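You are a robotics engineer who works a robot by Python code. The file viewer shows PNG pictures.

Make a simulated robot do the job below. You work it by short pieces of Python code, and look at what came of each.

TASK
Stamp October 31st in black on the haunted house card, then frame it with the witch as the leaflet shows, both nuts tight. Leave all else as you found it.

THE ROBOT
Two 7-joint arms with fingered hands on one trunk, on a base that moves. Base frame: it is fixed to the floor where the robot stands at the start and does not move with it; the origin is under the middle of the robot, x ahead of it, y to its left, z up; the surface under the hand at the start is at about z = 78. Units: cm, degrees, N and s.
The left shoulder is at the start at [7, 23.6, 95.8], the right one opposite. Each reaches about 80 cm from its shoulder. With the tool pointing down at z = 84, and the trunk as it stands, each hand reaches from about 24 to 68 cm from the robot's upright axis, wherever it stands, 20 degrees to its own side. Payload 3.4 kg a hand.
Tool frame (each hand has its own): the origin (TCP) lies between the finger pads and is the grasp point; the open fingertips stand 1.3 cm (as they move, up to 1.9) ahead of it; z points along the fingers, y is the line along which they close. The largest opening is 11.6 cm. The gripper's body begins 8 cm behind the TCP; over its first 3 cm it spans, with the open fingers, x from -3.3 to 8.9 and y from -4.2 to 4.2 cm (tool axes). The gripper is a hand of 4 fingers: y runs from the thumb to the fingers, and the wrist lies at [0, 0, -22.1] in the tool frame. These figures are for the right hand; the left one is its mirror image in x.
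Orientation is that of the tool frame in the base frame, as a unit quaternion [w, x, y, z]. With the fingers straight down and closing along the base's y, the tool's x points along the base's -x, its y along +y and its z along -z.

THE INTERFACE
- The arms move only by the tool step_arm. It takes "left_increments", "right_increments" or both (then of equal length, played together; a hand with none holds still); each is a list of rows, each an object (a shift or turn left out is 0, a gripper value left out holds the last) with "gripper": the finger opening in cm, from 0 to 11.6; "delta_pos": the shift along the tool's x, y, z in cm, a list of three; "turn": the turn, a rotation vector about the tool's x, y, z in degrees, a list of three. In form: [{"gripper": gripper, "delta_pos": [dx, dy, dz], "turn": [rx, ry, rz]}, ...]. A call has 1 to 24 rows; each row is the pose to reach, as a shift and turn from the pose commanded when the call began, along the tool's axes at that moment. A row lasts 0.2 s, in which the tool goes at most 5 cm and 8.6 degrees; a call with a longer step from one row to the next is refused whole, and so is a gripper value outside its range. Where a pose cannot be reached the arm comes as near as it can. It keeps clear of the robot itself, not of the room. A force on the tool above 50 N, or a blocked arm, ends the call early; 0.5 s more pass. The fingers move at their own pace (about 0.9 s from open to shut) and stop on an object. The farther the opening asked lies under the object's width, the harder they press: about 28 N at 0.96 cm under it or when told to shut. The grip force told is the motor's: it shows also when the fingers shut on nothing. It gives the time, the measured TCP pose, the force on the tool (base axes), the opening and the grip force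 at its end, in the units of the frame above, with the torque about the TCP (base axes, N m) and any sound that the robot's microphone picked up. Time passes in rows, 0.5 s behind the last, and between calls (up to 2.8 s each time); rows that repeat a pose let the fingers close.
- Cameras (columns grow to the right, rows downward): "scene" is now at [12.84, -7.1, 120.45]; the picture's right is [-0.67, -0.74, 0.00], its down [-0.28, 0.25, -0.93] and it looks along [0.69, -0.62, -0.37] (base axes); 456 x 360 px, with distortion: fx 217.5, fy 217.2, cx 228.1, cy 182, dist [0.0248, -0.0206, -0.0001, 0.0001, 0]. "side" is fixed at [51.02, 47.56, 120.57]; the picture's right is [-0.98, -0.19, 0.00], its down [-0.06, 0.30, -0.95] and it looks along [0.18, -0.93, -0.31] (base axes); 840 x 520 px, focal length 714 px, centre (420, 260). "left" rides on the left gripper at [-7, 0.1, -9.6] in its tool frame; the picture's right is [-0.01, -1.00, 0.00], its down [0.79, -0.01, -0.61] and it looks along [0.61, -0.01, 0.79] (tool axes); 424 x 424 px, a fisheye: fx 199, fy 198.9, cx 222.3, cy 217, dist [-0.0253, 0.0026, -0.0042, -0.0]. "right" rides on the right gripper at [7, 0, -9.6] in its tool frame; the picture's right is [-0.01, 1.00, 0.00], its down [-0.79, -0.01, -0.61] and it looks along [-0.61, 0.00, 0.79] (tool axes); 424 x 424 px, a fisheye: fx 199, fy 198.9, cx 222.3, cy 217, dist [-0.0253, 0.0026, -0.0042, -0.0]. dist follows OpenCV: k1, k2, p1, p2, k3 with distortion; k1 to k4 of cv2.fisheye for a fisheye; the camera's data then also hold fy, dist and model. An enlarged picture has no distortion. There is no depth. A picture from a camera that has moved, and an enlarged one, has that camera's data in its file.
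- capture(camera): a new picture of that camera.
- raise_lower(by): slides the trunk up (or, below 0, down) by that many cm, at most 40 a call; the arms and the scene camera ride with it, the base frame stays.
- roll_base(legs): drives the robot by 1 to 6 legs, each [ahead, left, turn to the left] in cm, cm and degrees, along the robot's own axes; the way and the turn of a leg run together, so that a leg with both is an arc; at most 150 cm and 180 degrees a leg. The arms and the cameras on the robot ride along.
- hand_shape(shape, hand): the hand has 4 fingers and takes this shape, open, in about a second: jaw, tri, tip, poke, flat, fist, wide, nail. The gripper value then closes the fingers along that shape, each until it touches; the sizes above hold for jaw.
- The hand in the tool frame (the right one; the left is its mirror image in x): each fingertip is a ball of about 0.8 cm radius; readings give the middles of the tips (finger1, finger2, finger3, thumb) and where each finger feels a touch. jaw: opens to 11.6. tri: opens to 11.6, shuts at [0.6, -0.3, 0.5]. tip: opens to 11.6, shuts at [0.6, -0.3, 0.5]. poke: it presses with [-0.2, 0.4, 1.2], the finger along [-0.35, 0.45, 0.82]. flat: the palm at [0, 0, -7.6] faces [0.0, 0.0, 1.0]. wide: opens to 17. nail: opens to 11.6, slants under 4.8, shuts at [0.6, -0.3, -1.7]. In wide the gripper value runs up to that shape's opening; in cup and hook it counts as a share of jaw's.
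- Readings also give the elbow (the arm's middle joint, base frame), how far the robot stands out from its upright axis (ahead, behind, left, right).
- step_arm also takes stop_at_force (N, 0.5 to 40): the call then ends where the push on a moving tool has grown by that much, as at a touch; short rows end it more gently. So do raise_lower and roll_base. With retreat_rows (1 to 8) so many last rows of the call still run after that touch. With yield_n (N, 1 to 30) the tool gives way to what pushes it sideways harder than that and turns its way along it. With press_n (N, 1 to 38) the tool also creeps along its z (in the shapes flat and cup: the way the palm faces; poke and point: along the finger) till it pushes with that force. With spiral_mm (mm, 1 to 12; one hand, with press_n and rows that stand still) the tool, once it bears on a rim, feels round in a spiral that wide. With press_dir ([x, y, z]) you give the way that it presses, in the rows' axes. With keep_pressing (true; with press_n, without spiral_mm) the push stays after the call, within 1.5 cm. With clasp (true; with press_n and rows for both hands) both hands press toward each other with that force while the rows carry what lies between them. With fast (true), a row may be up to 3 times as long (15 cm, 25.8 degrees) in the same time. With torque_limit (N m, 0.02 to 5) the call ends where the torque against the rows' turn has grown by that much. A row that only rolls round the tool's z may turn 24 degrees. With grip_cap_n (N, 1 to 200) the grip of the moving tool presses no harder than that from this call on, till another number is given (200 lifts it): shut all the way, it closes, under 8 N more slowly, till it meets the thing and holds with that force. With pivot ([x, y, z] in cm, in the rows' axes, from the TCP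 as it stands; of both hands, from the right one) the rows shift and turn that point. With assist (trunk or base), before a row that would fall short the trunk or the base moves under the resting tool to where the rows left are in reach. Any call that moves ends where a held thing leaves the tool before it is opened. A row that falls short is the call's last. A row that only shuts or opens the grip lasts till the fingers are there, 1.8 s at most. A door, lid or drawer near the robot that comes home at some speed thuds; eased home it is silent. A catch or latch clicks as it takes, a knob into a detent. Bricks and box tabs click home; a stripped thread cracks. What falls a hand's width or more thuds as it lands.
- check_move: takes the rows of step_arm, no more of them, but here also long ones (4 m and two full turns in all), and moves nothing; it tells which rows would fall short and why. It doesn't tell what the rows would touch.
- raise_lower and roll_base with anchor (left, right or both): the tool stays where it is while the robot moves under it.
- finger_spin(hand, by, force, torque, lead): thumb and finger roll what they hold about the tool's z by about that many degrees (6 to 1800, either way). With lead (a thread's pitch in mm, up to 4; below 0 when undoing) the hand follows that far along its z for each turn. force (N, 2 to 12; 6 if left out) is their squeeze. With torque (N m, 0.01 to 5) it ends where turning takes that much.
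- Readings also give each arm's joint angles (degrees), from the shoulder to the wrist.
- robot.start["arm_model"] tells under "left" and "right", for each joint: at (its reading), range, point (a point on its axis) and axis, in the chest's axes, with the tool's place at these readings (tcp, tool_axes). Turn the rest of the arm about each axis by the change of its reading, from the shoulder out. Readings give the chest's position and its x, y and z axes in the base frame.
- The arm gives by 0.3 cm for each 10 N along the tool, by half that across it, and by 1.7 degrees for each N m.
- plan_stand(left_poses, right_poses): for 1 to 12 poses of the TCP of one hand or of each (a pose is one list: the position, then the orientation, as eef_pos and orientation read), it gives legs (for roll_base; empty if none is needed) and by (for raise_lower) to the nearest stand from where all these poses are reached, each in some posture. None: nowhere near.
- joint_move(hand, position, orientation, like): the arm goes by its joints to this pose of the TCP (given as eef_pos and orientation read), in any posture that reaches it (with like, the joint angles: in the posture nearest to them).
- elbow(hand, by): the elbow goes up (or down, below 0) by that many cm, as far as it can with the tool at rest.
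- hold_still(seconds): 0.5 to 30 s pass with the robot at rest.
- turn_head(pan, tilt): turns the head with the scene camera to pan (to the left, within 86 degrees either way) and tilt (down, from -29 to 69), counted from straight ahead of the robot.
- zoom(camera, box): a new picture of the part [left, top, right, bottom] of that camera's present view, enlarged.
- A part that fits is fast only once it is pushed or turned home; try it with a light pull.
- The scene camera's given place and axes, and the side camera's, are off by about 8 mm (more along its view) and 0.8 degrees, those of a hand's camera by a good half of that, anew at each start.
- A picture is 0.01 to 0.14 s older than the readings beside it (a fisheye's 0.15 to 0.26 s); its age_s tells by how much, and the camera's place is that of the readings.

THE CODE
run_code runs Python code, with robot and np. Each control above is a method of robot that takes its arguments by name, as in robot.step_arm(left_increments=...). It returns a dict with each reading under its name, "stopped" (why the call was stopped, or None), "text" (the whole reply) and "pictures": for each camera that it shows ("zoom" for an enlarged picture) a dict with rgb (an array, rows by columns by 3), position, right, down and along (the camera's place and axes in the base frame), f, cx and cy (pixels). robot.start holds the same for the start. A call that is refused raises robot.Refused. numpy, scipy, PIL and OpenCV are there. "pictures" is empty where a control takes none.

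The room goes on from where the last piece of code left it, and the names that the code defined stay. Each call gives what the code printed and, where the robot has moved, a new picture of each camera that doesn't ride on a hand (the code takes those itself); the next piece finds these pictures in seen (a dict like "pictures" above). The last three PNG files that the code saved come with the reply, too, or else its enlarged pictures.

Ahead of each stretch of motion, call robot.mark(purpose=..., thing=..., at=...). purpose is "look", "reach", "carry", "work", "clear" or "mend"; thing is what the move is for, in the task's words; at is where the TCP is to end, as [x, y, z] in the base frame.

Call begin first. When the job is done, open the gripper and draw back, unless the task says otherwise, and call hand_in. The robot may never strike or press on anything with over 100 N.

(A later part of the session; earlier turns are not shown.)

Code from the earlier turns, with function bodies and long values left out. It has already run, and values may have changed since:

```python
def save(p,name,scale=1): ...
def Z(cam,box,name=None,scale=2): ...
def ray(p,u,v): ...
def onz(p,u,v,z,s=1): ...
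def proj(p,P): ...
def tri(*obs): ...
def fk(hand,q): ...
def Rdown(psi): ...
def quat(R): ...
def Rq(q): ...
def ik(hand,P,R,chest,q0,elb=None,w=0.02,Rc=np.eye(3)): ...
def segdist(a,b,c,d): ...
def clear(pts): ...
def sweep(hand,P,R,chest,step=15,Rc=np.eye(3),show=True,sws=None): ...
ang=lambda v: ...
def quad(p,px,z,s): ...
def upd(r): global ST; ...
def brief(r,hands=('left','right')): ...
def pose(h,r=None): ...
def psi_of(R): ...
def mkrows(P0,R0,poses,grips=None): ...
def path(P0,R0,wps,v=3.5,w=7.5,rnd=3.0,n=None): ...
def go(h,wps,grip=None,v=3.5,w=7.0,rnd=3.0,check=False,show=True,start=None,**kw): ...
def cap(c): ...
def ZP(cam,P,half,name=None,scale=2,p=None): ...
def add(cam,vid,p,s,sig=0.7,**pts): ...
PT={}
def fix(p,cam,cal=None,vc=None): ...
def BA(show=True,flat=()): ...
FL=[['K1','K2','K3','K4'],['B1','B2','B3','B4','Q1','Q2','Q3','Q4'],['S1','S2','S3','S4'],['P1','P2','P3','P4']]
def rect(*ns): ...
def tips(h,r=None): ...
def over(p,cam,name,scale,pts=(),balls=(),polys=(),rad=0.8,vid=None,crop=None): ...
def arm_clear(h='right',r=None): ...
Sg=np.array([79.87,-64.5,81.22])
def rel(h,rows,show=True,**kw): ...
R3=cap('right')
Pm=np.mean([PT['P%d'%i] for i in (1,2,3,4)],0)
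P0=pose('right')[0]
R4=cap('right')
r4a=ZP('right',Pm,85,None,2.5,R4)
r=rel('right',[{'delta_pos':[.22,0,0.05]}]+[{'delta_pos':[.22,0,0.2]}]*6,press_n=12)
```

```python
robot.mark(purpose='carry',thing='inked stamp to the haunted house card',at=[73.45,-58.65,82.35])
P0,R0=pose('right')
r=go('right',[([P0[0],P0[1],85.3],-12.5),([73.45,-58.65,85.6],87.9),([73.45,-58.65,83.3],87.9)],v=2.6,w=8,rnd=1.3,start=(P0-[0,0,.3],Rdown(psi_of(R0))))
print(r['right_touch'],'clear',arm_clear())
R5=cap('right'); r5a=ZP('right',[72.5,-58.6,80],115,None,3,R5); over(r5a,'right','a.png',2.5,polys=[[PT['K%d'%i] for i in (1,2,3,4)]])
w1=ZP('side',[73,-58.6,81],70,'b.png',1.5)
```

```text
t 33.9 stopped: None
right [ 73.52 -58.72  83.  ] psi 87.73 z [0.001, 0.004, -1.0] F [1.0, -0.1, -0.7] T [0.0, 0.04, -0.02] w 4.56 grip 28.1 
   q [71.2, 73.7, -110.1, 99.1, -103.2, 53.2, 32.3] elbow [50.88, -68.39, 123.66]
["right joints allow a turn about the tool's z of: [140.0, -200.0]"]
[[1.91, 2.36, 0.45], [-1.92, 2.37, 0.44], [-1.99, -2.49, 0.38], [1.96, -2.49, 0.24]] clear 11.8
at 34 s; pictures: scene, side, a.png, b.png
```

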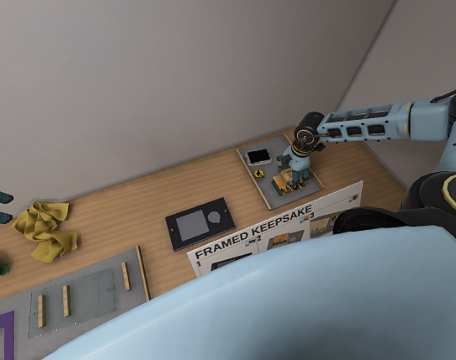

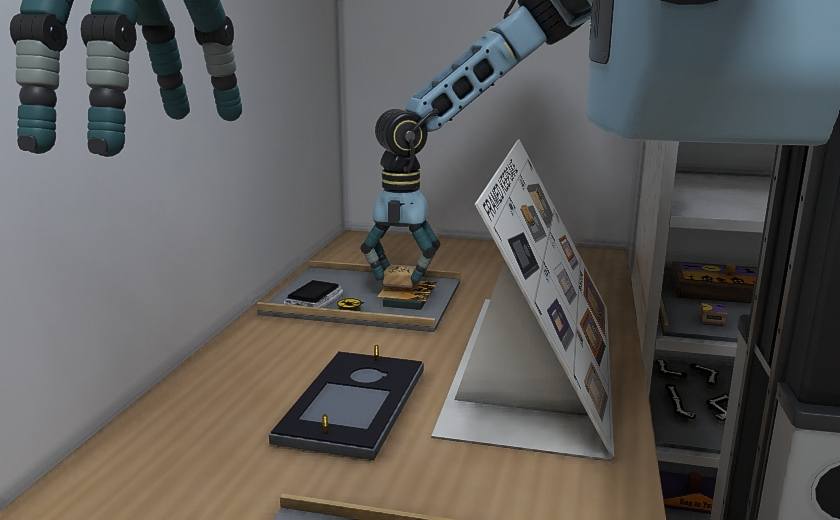

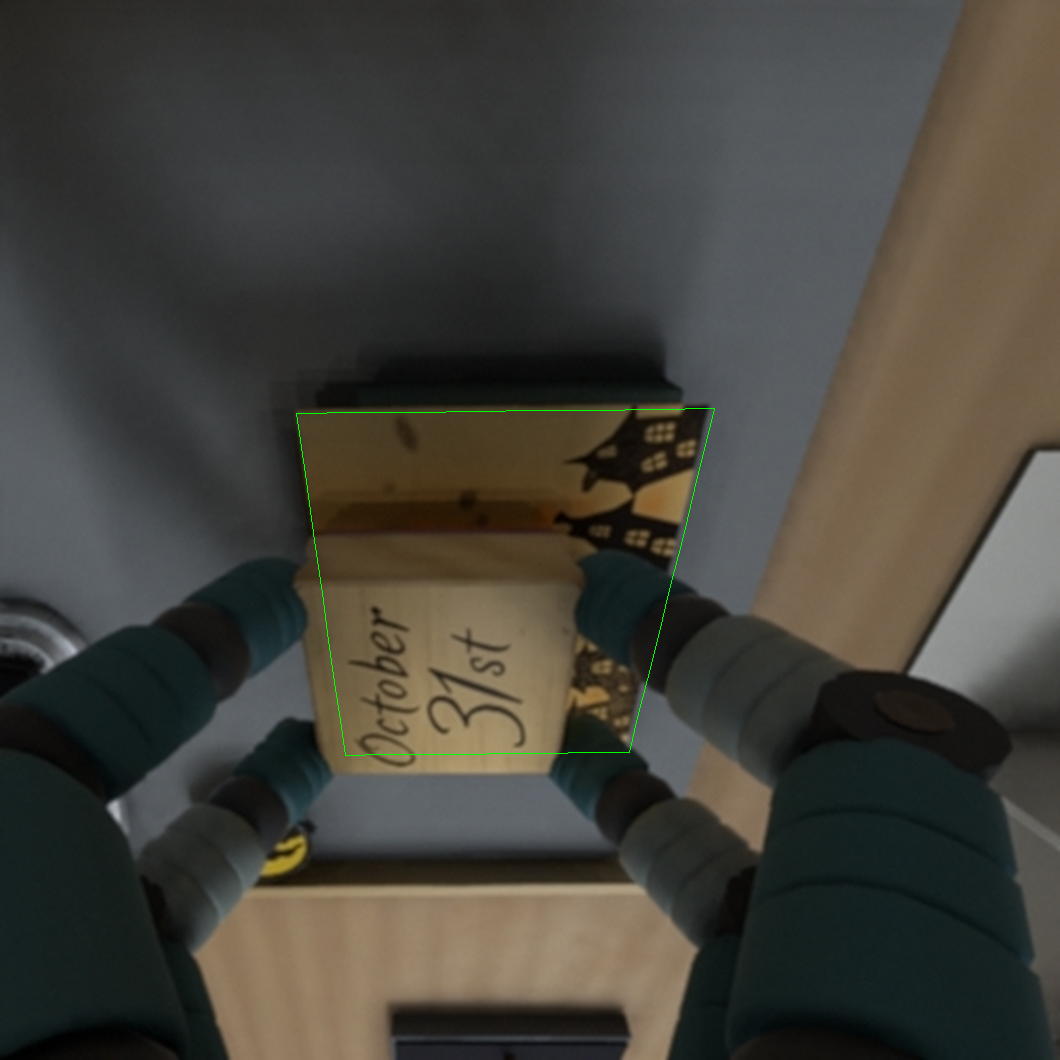

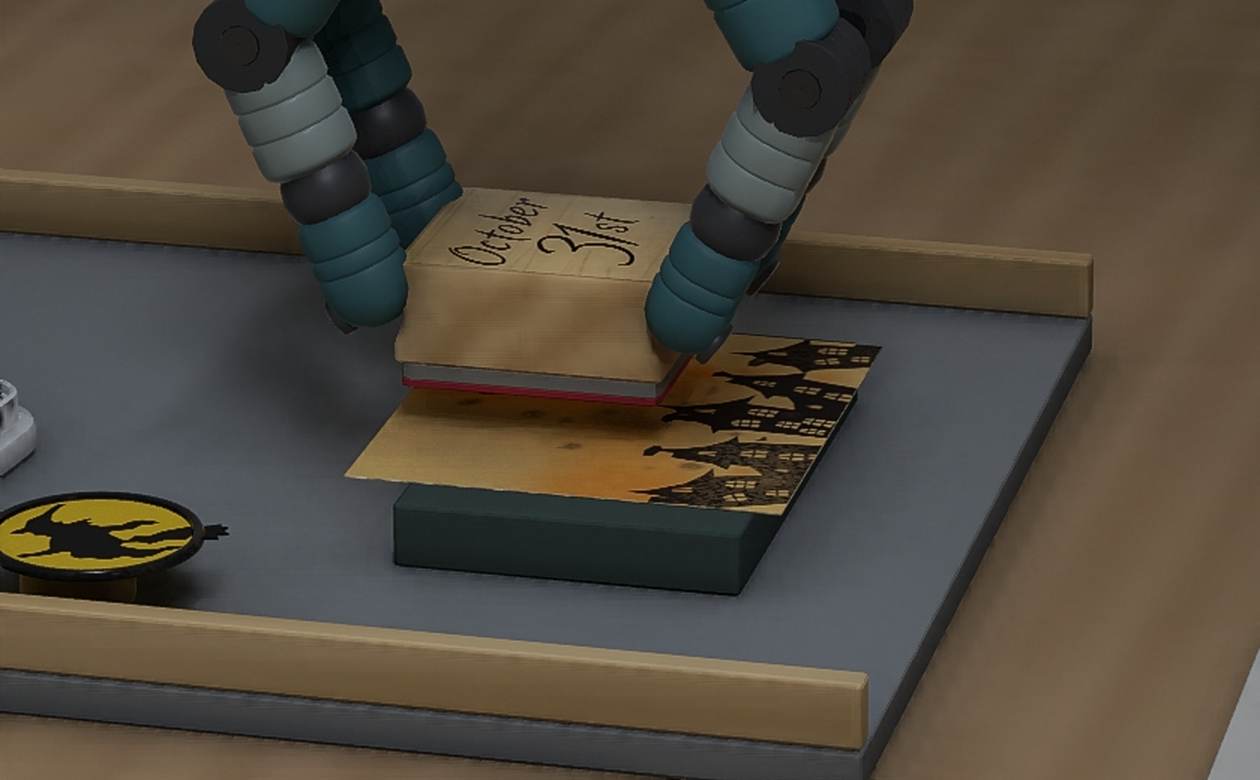

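```python
robot.mark(purpose='work',thing='stamp October 31st on the card',at=[73.4,-58.7,82.3])
r=rel('right',[{'delta_pos':[0,0.12,0.05]}]+[{'delta_pos':[0,0.12,0.15]}]*9,press_n=18)
w1=ZP('side',[73,-58.6,81],70,'b.png',1.5)
```

```text
t 36.0 stopped: None
right [ 73.5  -58.53  82.21] psi 87.57 z [0.009, 0.005, -1.0] F [0.6, -1.1, 17.1] T [-0.05, 0.02, -0.01] w 4.56 grip 27.8 
   q [69.9, 72.4, -110.1, 97.4, -103.4, 51.7, 32.5] elbow [51.52, -68.16, 123.57]
["right joints allow a turn about the tool's z of: [140.0, -200.0]"]
   tips [[1.86, 2.95, 0.39], [-1.94, 2.94, 0.38], [-1.93, -2.98, 0.4], [1.93, -2.93, 0.32]] {'right_touch': [[1.92, 2.35, 0.4], [-1.89, 2.33, 0.43], [-1.97, -2.5, 0.44], [1.99, -2.5, 0.32]]}
at 36 s; pictures: scene, side, b.png
```

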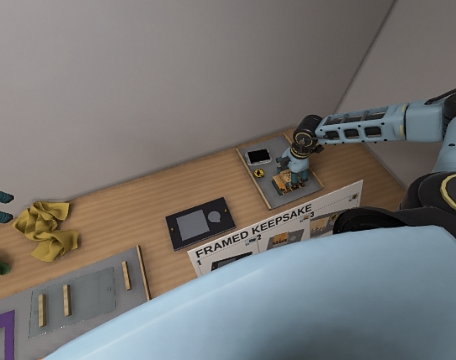

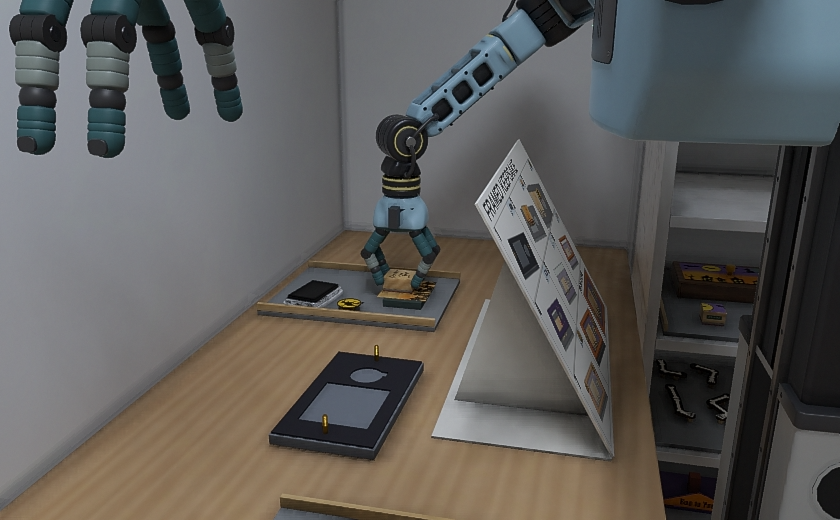

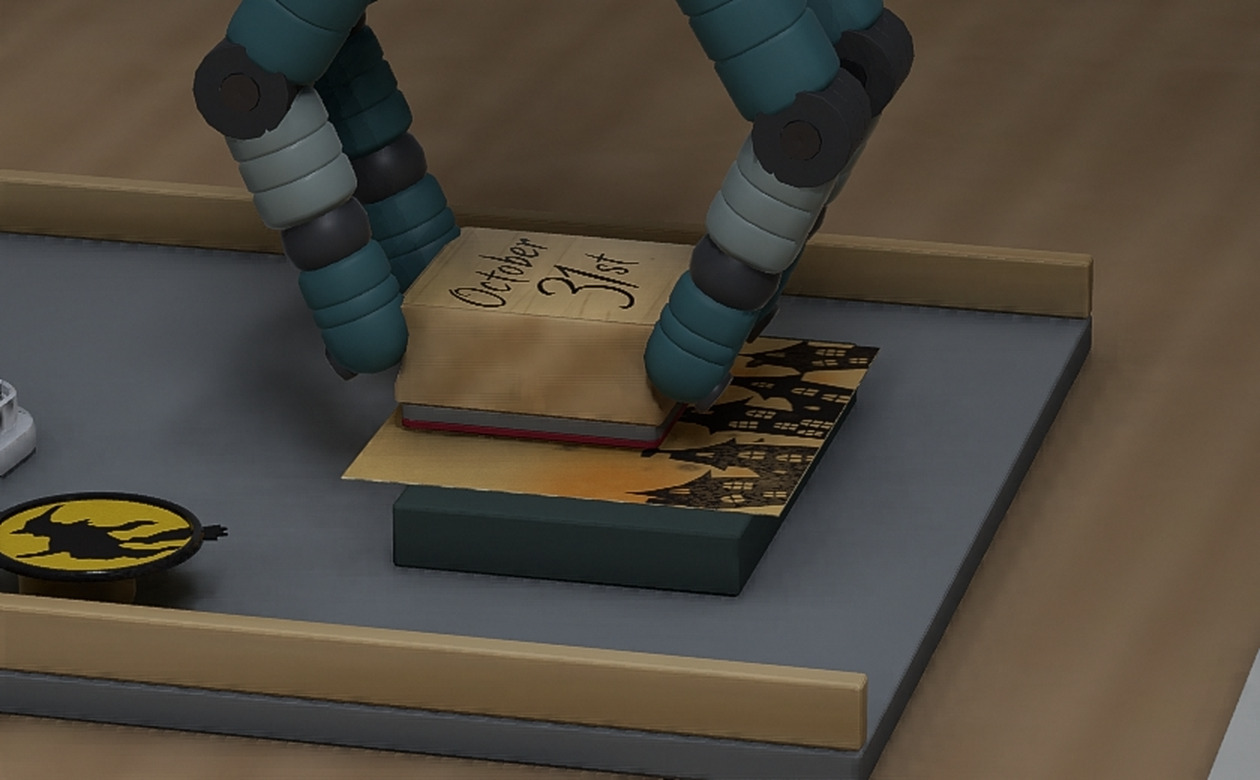

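```python
r=rel('right',[{'delta_pos':[0,0,-z]} for z in (0.4,0.9,1.6,2.8,4.0,4.6)])
w1=ZP('side',[73,-58.6,81],70,'b.png',1.5)
R6=cap('right'); r6a=ZP('right',[72.5,-58.6,80],75,'a.png',2.5,R6)
```

```text
t 37.6 stopped: None
right [ 73.22 -58.65  86.01] psi 87.57 z [0.003, 0.006, -1.0] F [-0.2, -0.2, -0.7] T [-0.05, -0.01, 0.0] w 4.56 grip 28.0 
   q [73.2, 77.7, -107.5, 104.0, -103.2, 57.8, 32.4] elbow [49.51, -69.0, 124.8]
["right joints allow a turn about the tool's z of: [140.0, -200.0]"]
   tips [[1.86, 2.95, 0.39], [-1.94, 2.94, 0.38], [-1.93, -2.98, 0.4], [1.93, -2.93, 0.32]] {'right_touch': [[1.87, 2.39, 0.43], [-1.98, 2.45, 0.44], [-1.87, -2.45, 0.47], [1.86, -2.47, 0.29]]}
at 38 s; pictures: scene, side, b.png, a.png
```

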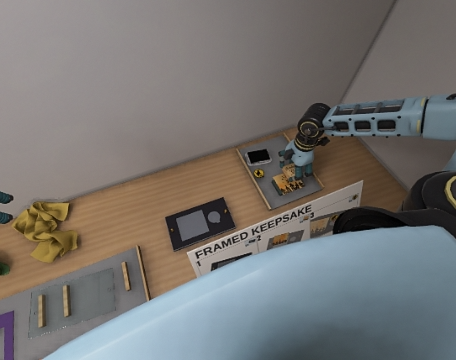

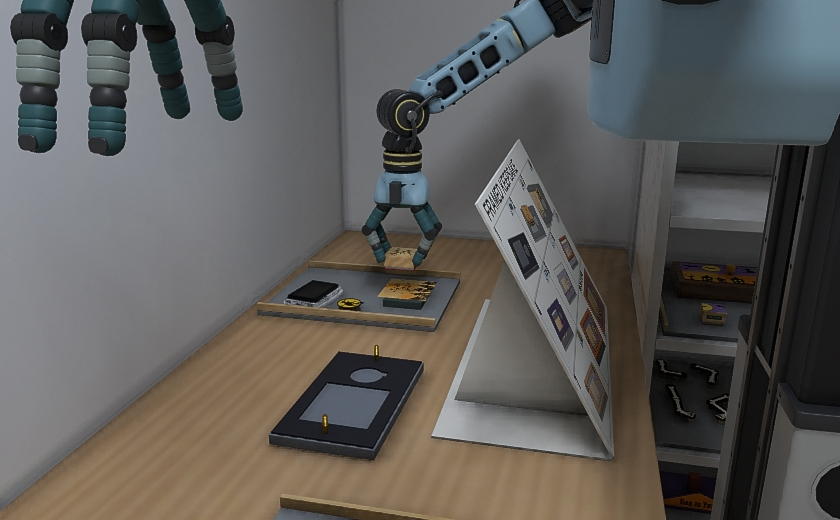

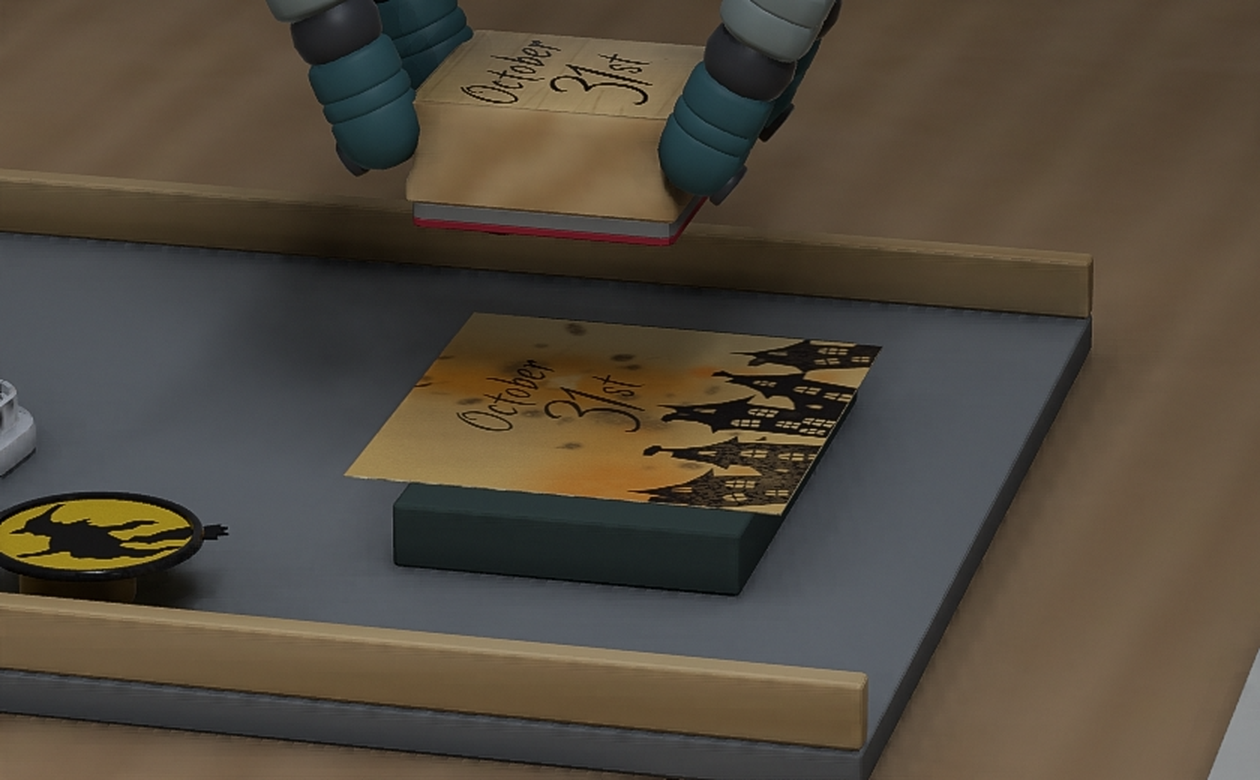

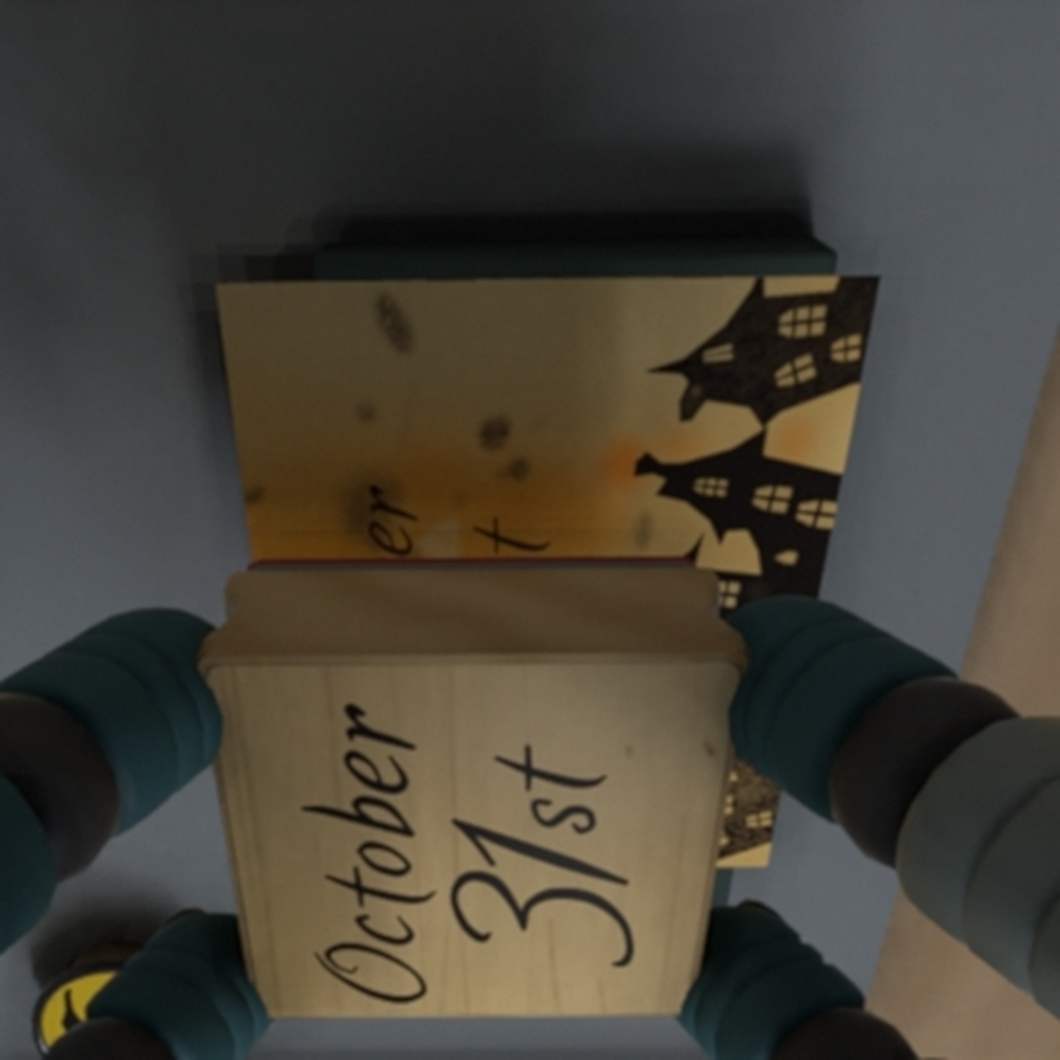

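```python
add('right','R6',r6a,2.5,1.0,K4=(216,283),K3=(880,276),K2=(770,866))
robot.mark(purpose='carry',thing='stamp back to its place',at=[80.1,-63.95,81.3])
r=go('right',[([80.1,-63.95,84.4],-21),([80.1,-63.95,81.75],-21)],v=2.4,w=8,rnd=1.2)
P0,R0=pose('right')
r=rel('right',[{'delta_pos':[0,0,(P0[2]-81.27)*k]} for k in (.5,.85,1)],stop_at_force=2)
```

```text
t 41.5 stopped: None
right [ 80.06 -63.78  81.98] psi -20.39 z [-0.002, -0.002, -1.0] F [0.6, 0.0, -1.0] T [0.03, -0.01, 0.0] w 4.56 grip 27.8 
   q [68.0, 63.5, -103.8, 74.6, -91.2, 55.2, 122.5] elbow [55.04, -66.41, 121.61]
["right joints allow a turn about the tool's z of: [50.0, -290.0]"]
t 42.5 stopped: None
right [ 80.18 -63.93  81.22] psi -20.39 z [-0.002, -0.002, -1.0] F [-0.1, 0.8, 0.1] T [0.02, 0.02, 0.01] w 4.56 grip 27.8 
   q [67.0, 62.4, -103.8, 72.9, -90.8, 54.2, 121.8] elbow [55.21, -65.89, 121.42]
["right joints allow a turn about the tool's z of: [50.0, -290.0]"]
   tips [[1.86, 2.95, 0.39], [-1.94, 2.94, 0.38], [-1.93, -2.98, 0.4], [1.93, -2.93, 0.32]] {'right_touch': [[1.94, 2.37, 0.37], [-1.91, 2.37, 0.35], [-1.86, -2.52, 0.41], [1.86, -2.46, 0.32]]}
at 42 s; pictures: scene, side
```

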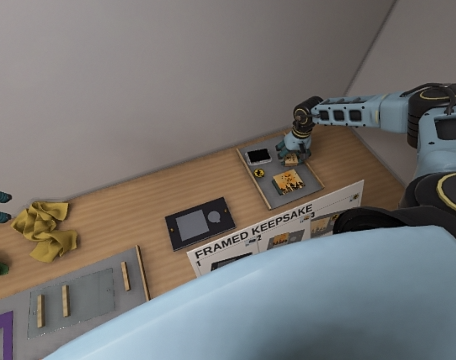

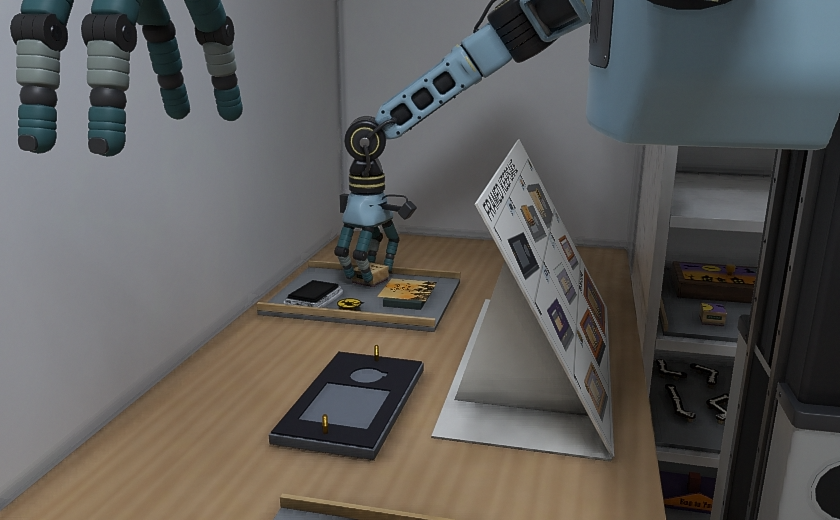

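```python
robot.mark(purpose='clear',thing='stamp',at=[80.2,-63.9,84])
r=rel('right',[{'gripper':5.6},{'gripper':5.6}],show=False)
Km=np.mean([PT['K%d'%i] for i in (1,2,3,4)],0)
robot.mark(purpose='reach',thing='haunted house card',at=[Km[0],Km[1],80.7])
P0,R0=pose('right')
ps=path(P0,R0,[([P0[0],P0[1],84.8],-20),([Km[0],Km[1],85.0],87.9),([Km[0],Km[1],83.6],87.9)],2.6,8,1.2)
r=rel('right',mkrows(P0,R0,ps,[5.6]*3+[8.9]*(len(ps)-3)))
R7=cap('right'); r7a=ZP('right',[72.4,-58.6,80],90,None,3,R7); over(r7a,'right','a.png',3,polys=[[PT['K%d'%i] for i in (1,2,3,4)]],balls=tips('right'))
w1=ZP('side',[75,-60,81],70,None); over(w1,'side','b.png',1.5,balls=tips('right'),polys=[[PT['K%d'%i] for i in (1,2,3,4)]])
```

```text
t 48.1 stopped: None
right [ 72.32 -58.61  83.74] psi 87.73 z [0.0, 0.006, -1.0] F [-0.1, -0.2, 0.0] T [0.02, 0.01, 0.01] w 8.81 grip 0.1 
   q [69.0, 76.4, -106.8, 102.3, -104.6, 54.9, 32.8] elbow [49.94, -68.92, 123.82]
["right joints allow a turn about the tool's z of: [140.0, -200.0]"]
   tips [[1.95, 5.31, 0.44], [-1.96, 5.13, 0.49], [-1.9, -5.11, 0.53], [1.89, -5.26, 0.39]] {}
at 48 s; pictures: scene, side, a.png, b.png
```

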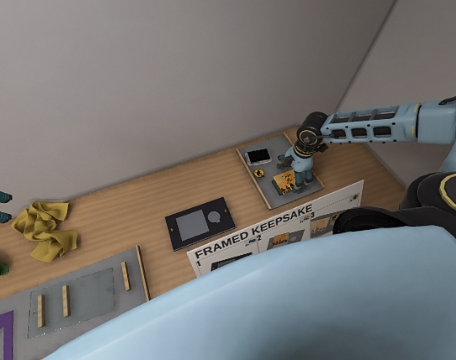

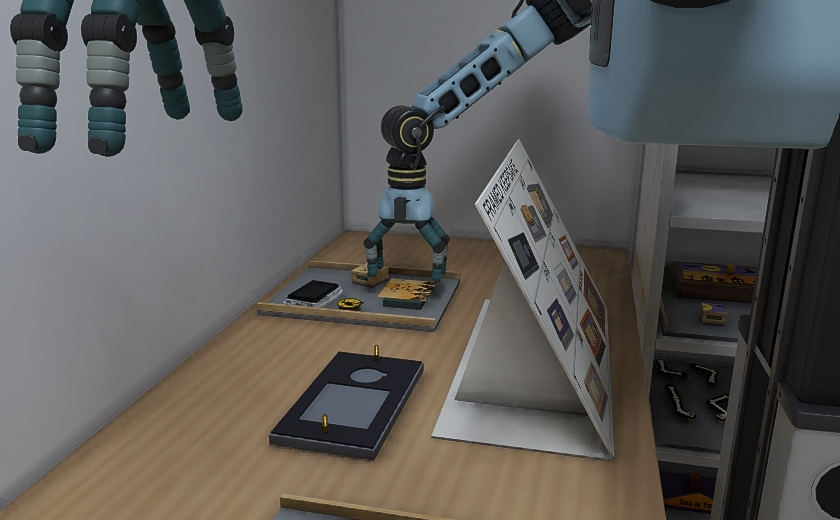

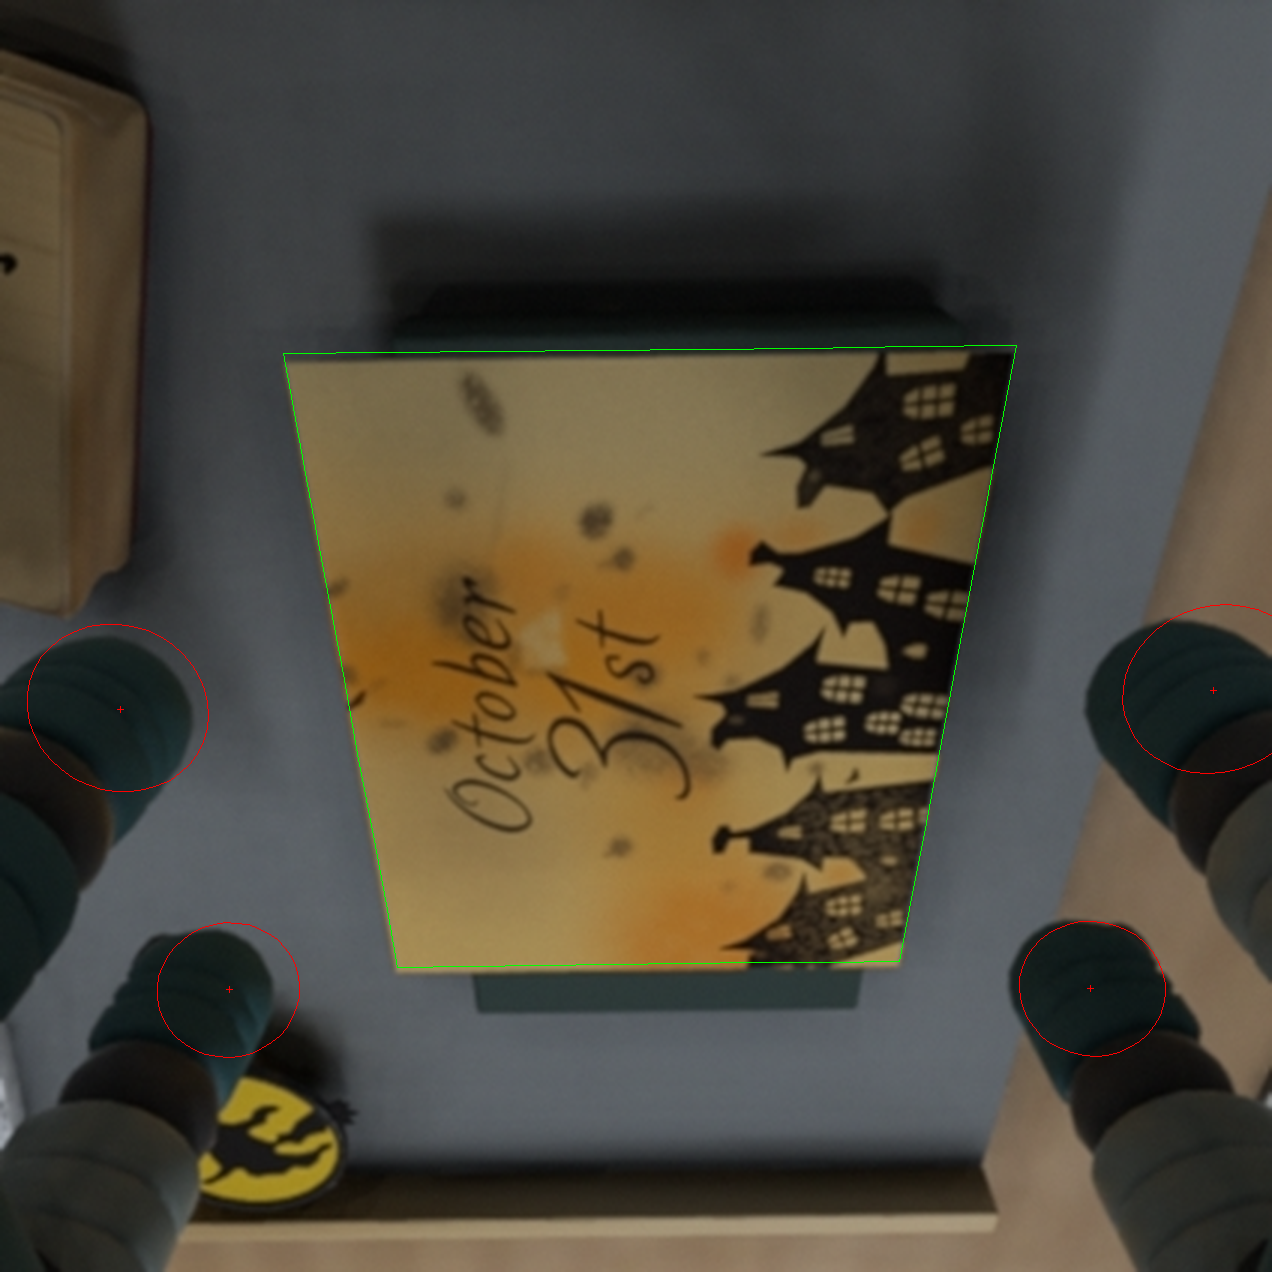

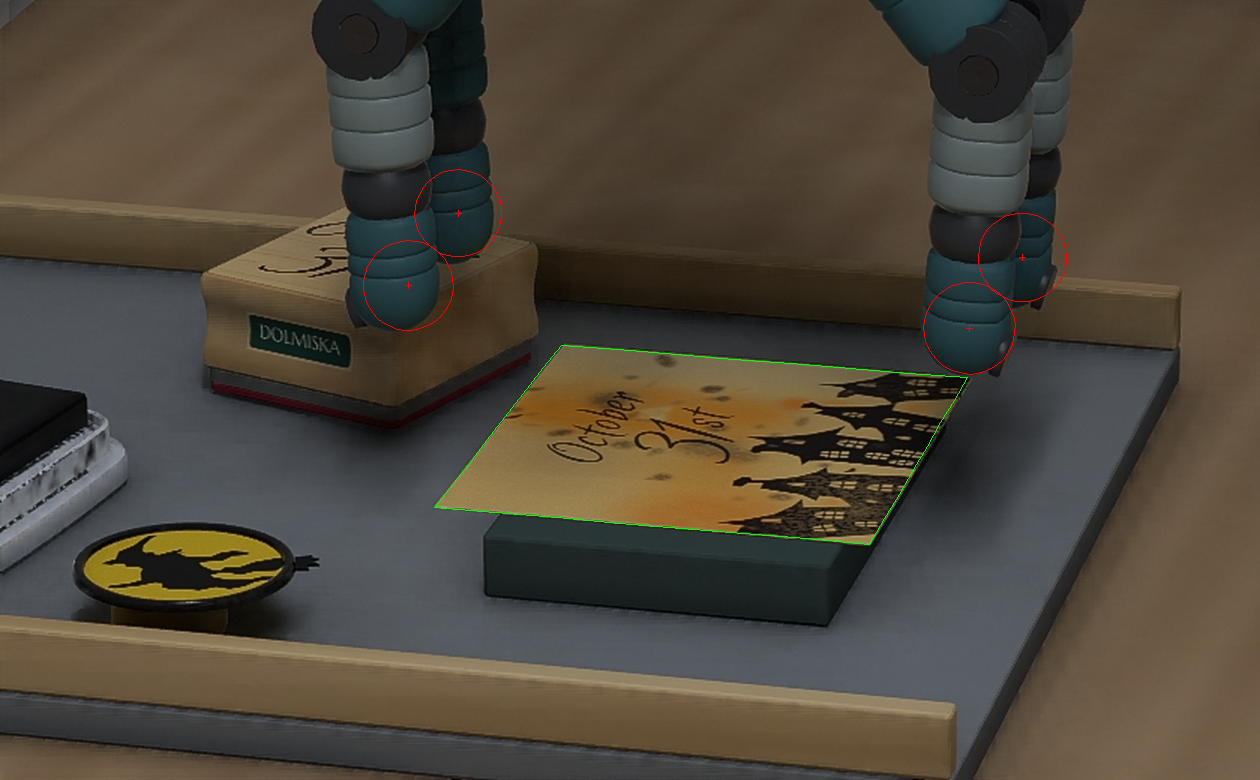

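```python
add('right','R7',r7a,3,1.0,K4=(283,362),K3=(1016,352),K2=(899,966),K1=(397,972))
BA(show=False,flat=FL)
for k in 'KBQ': rect(*[k+str(i) for i in (1,2,3,4)])
Km=np.mean([PT['K%d'%i] for i in (1,2,3,4)],0)
r=go('right',[([Km[0]-.08,Km[1],Km[2]+.68],87.8)],v=1.2)
print(r['right_fingertips'],'clear',arm_clear())
w1=ZP('side',[73,-59,80.5],70,'b.png',1.5)
```

```text
rms 0.53
side [ 0.26  0.11 -0.45 -0.2   0.29 -0.15] +- [0.21 0.21 0.24 0.11 0.11 0.09]
scene [ 0.3   0.46 -1.11  0.17 -0.19 -0.36] +- [0.15 0.16 0.14 0.14 0.13 0.12]
right [-0.21 -0.09  0.29 -0.14  0.08  0.12] +- [0.04 0.05 0.05 0.12 0.13 0.13]
left [ 0.19  0.2  -0.32  0.32 -0.28  0.02] +- [0.16 0.18 0.2  0.19 0.15 0.15]
K1 mid [ 72.34 -58.55  80.09] [(7.83, 177.9), (8.69, -92.0), (7.84, -2.2), (8.71, 88.0)]
B1 mid [ 71.88 -24.3   79.61] [(11.46, 176.1), (20.39, -93.8), (11.42, -4.0), (20.42, 86.1)]
Q1 mid [ 72.07 -21.7   79.61] [(8.05, 176.3), (8.87, -93.6), (7.97, -3.9), (8.9, 85.9)]
t 49.5 stopped: None
right [ 72.48 -58.58  80.76] psi 87.57 z [-0.0, -0.003, -1.0] F [0.5, 0.3, 0.2] T [-0.01, 0.01, 0.03] w 8.81 grip 0.0 
   q [69.6, 72.4, -112.3, 98.2, -105.2, 50.1, 34.4] elbow [51.28, -68.38, 122.97]
["right joints allow a turn about the tool's z of: [140.0, -200.0]"]
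[[1.95, 5.31, 0.44], [-1.96, 5.13, 0.49], [-1.9, -5.11, 0.53], [1.89, -5.26, 0.39]] clear 10.4
at 50 s; pictures: scene, side, b.png
```

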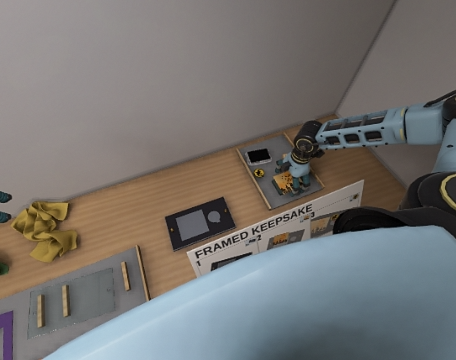

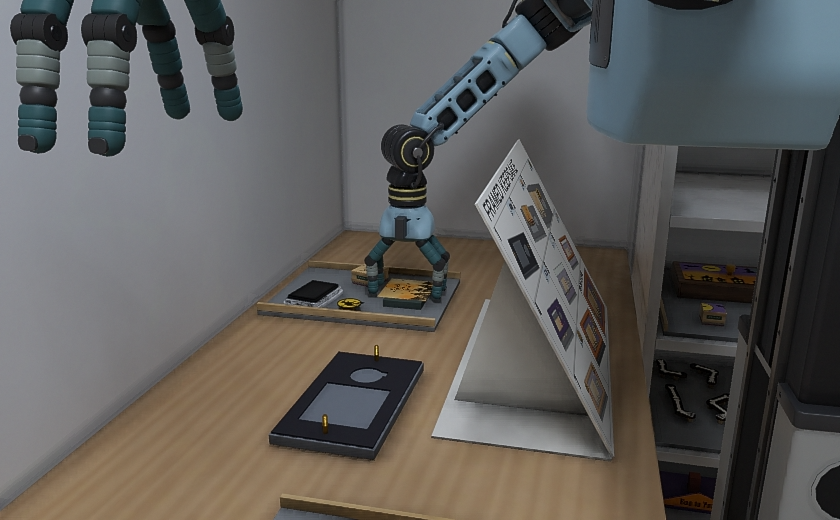

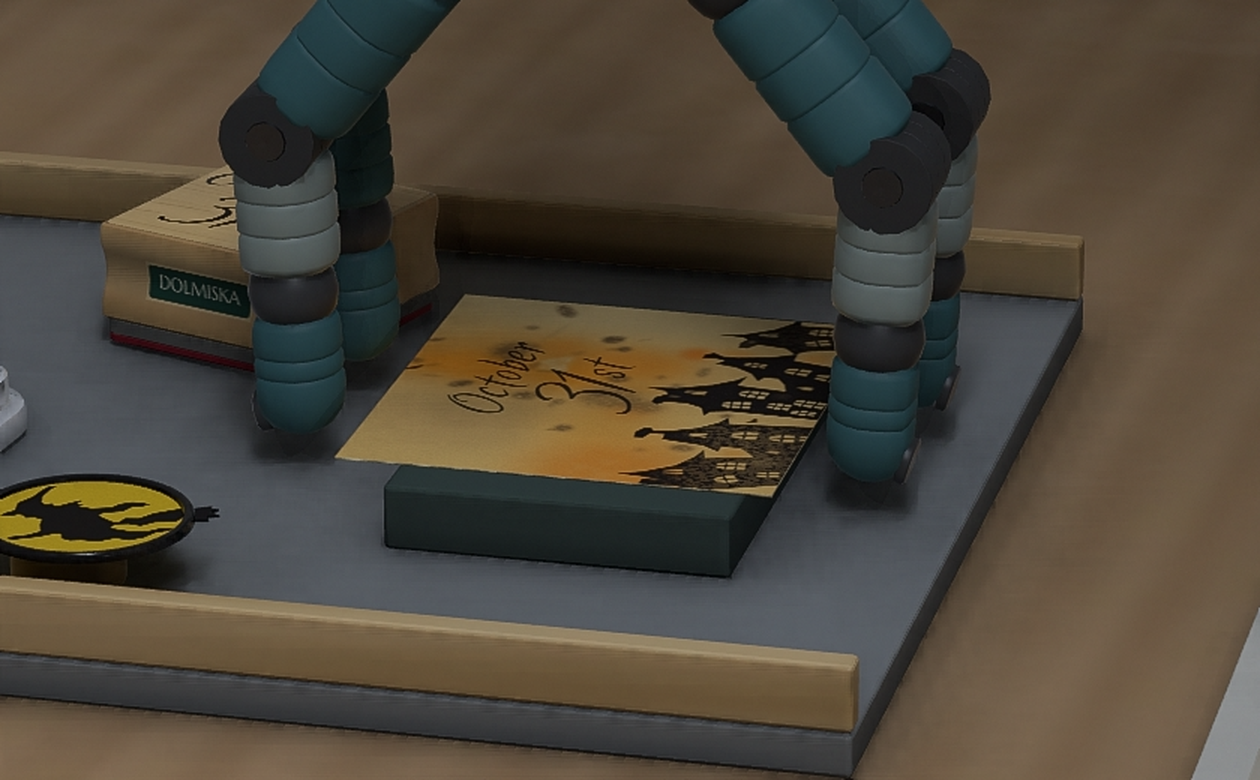

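```python
r=rel('right',[{'delta_pos':[0,.15,0],'gripper':8.4},{'delta_pos':[0,.15,0],'gripper':6.5},{'delta_pos':[0,.15,0],'gripper':6.5}],grip_cap_n=4)
w1=ZP('side',[73,-59,80.5],70,'b.png',1.5)
R8=cap('right'); r8a=ZP('right',[72.4,-58.6,80],100,'a.png',2.5,R8)
```

```text
t 50.7 stopped: None
right [ 72.26 -58.5   80.8 ] psi 87.73 z [0.003, -0.006, -1.0] F [0.4, -0.5, 4.1] T [0.0, 0.0, -0.03] w 7.35 grip 3.9 
   q [69.6, 72.5, -112.3, 98.5, -105.5, 50.1, 34.6] elbow [51.31, -68.1, 123.2]
["right joints allow a turn about the tool's z of: [140.0, -200.0]"]
   tips [[1.88, 4.54, 0.5], [-1.99, 4.41, 0.51], [-1.9, -4.52, 0.57], [1.94, -4.4, 0.5]] {'right_touch': [[1.88, 3.91, 0.84], [-1.94, 3.84, 0.85], [-1.86, -3.92, 0.83], [1.9, -3.9, 0.78]]}
at 51 s; pictures: scene, side, b.png, a.png
```

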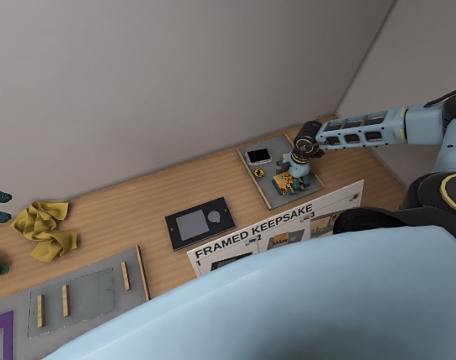

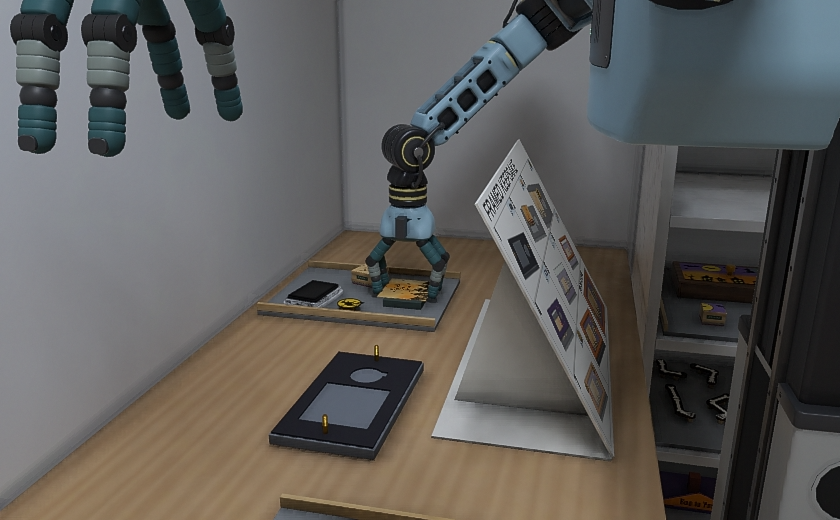

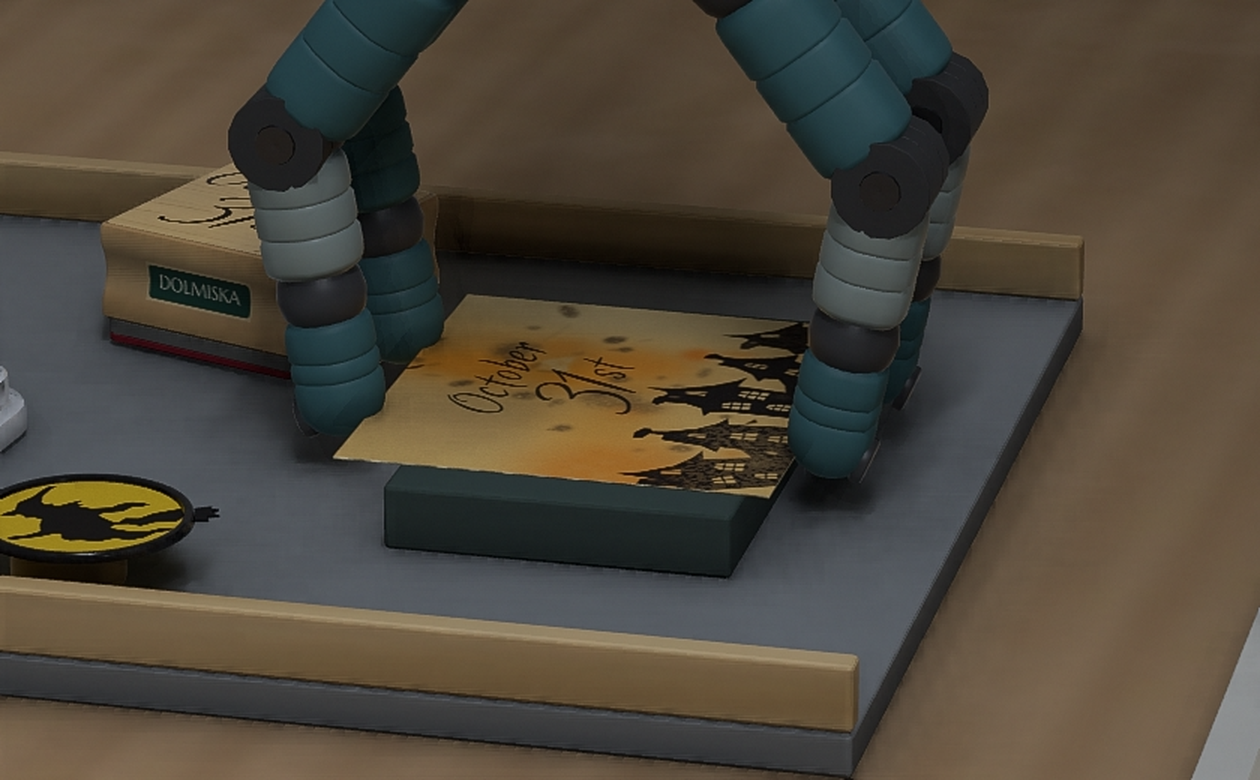

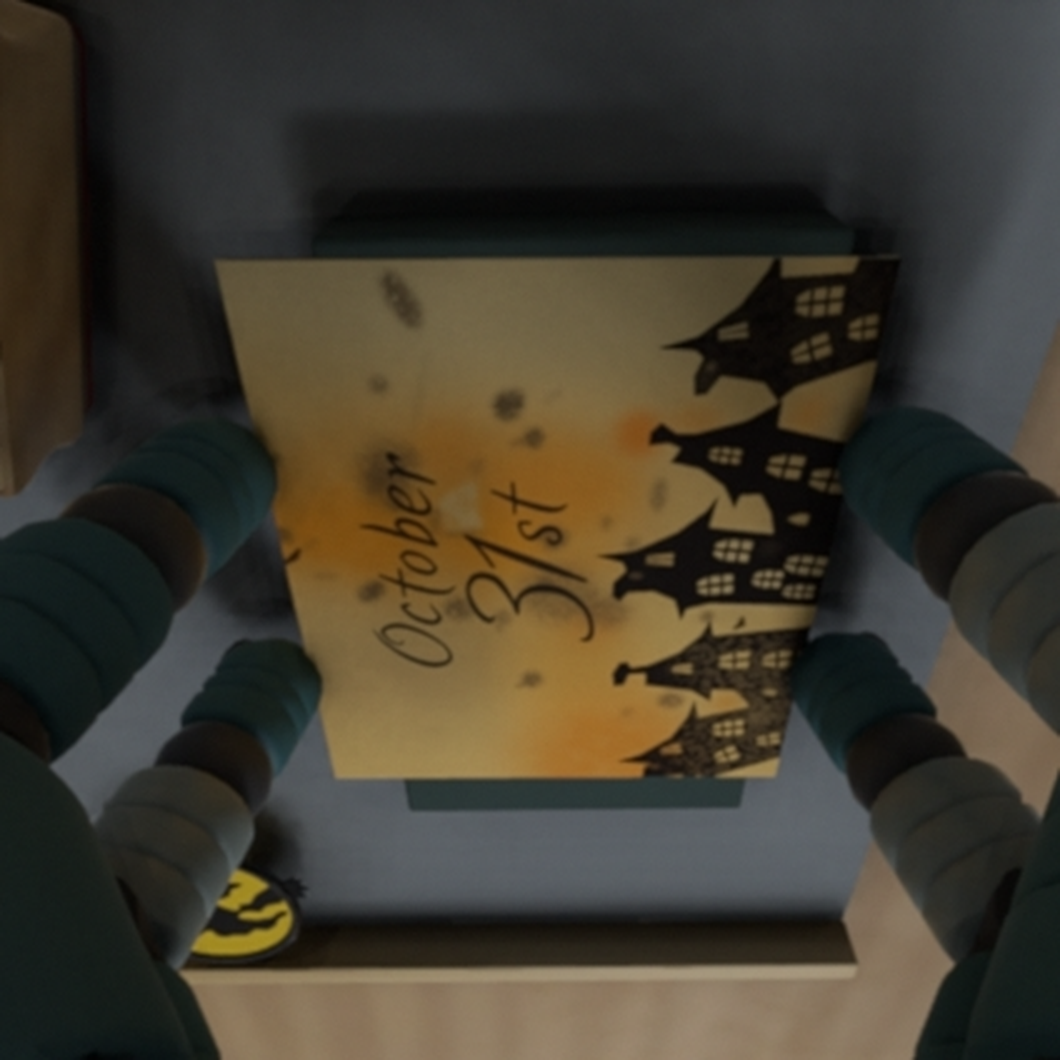

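```python
Qm=np.mean([PT['Q%d'%i] for i in (1,2,3,4)],0)
robot.mark(purpose='carry',thing='card into the frame base',at=[Qm[0],Qm[1],81])
r=rel('right',[{'delta_pos':[0,0,-z]} for z in (0.3,0.7,1.3,2.0,2.6)])
w1=ZP('side',[73,-59,81.5],70,'b.png',1.5)
```

```text
t 52.0 stopped: stopped in row 5 (right hand): the held thing left the tool; the commanded pose is now the measured one
right [ 72.25 -58.47  81.54] psi 87.73 z [-0.0, -0.006, -1.0] F [0.6, 0.6, 0.4] T [-0.02, -0.01, 0.0] w 6.43 grip 0.1 
   q [70.1, 73.8, -111.6, 99.9, -105.5, 51.5, 34.5] elbow [50.64, -68.28, 123.74]
["right joints allow a turn about the tool's z of: [140.0, -200.0]", 'stopped in row 5 (right hand): the held thing left the tool; the commanded pose is now the measured one']
   tips [[1.85, 4.01, 0.55], [-1.89, 3.98, 0.54], [-1.89, -3.93, 0.41], [1.9, -3.98, 0.56]] {}
at 52 s; pictures: scene, side, b.png
```

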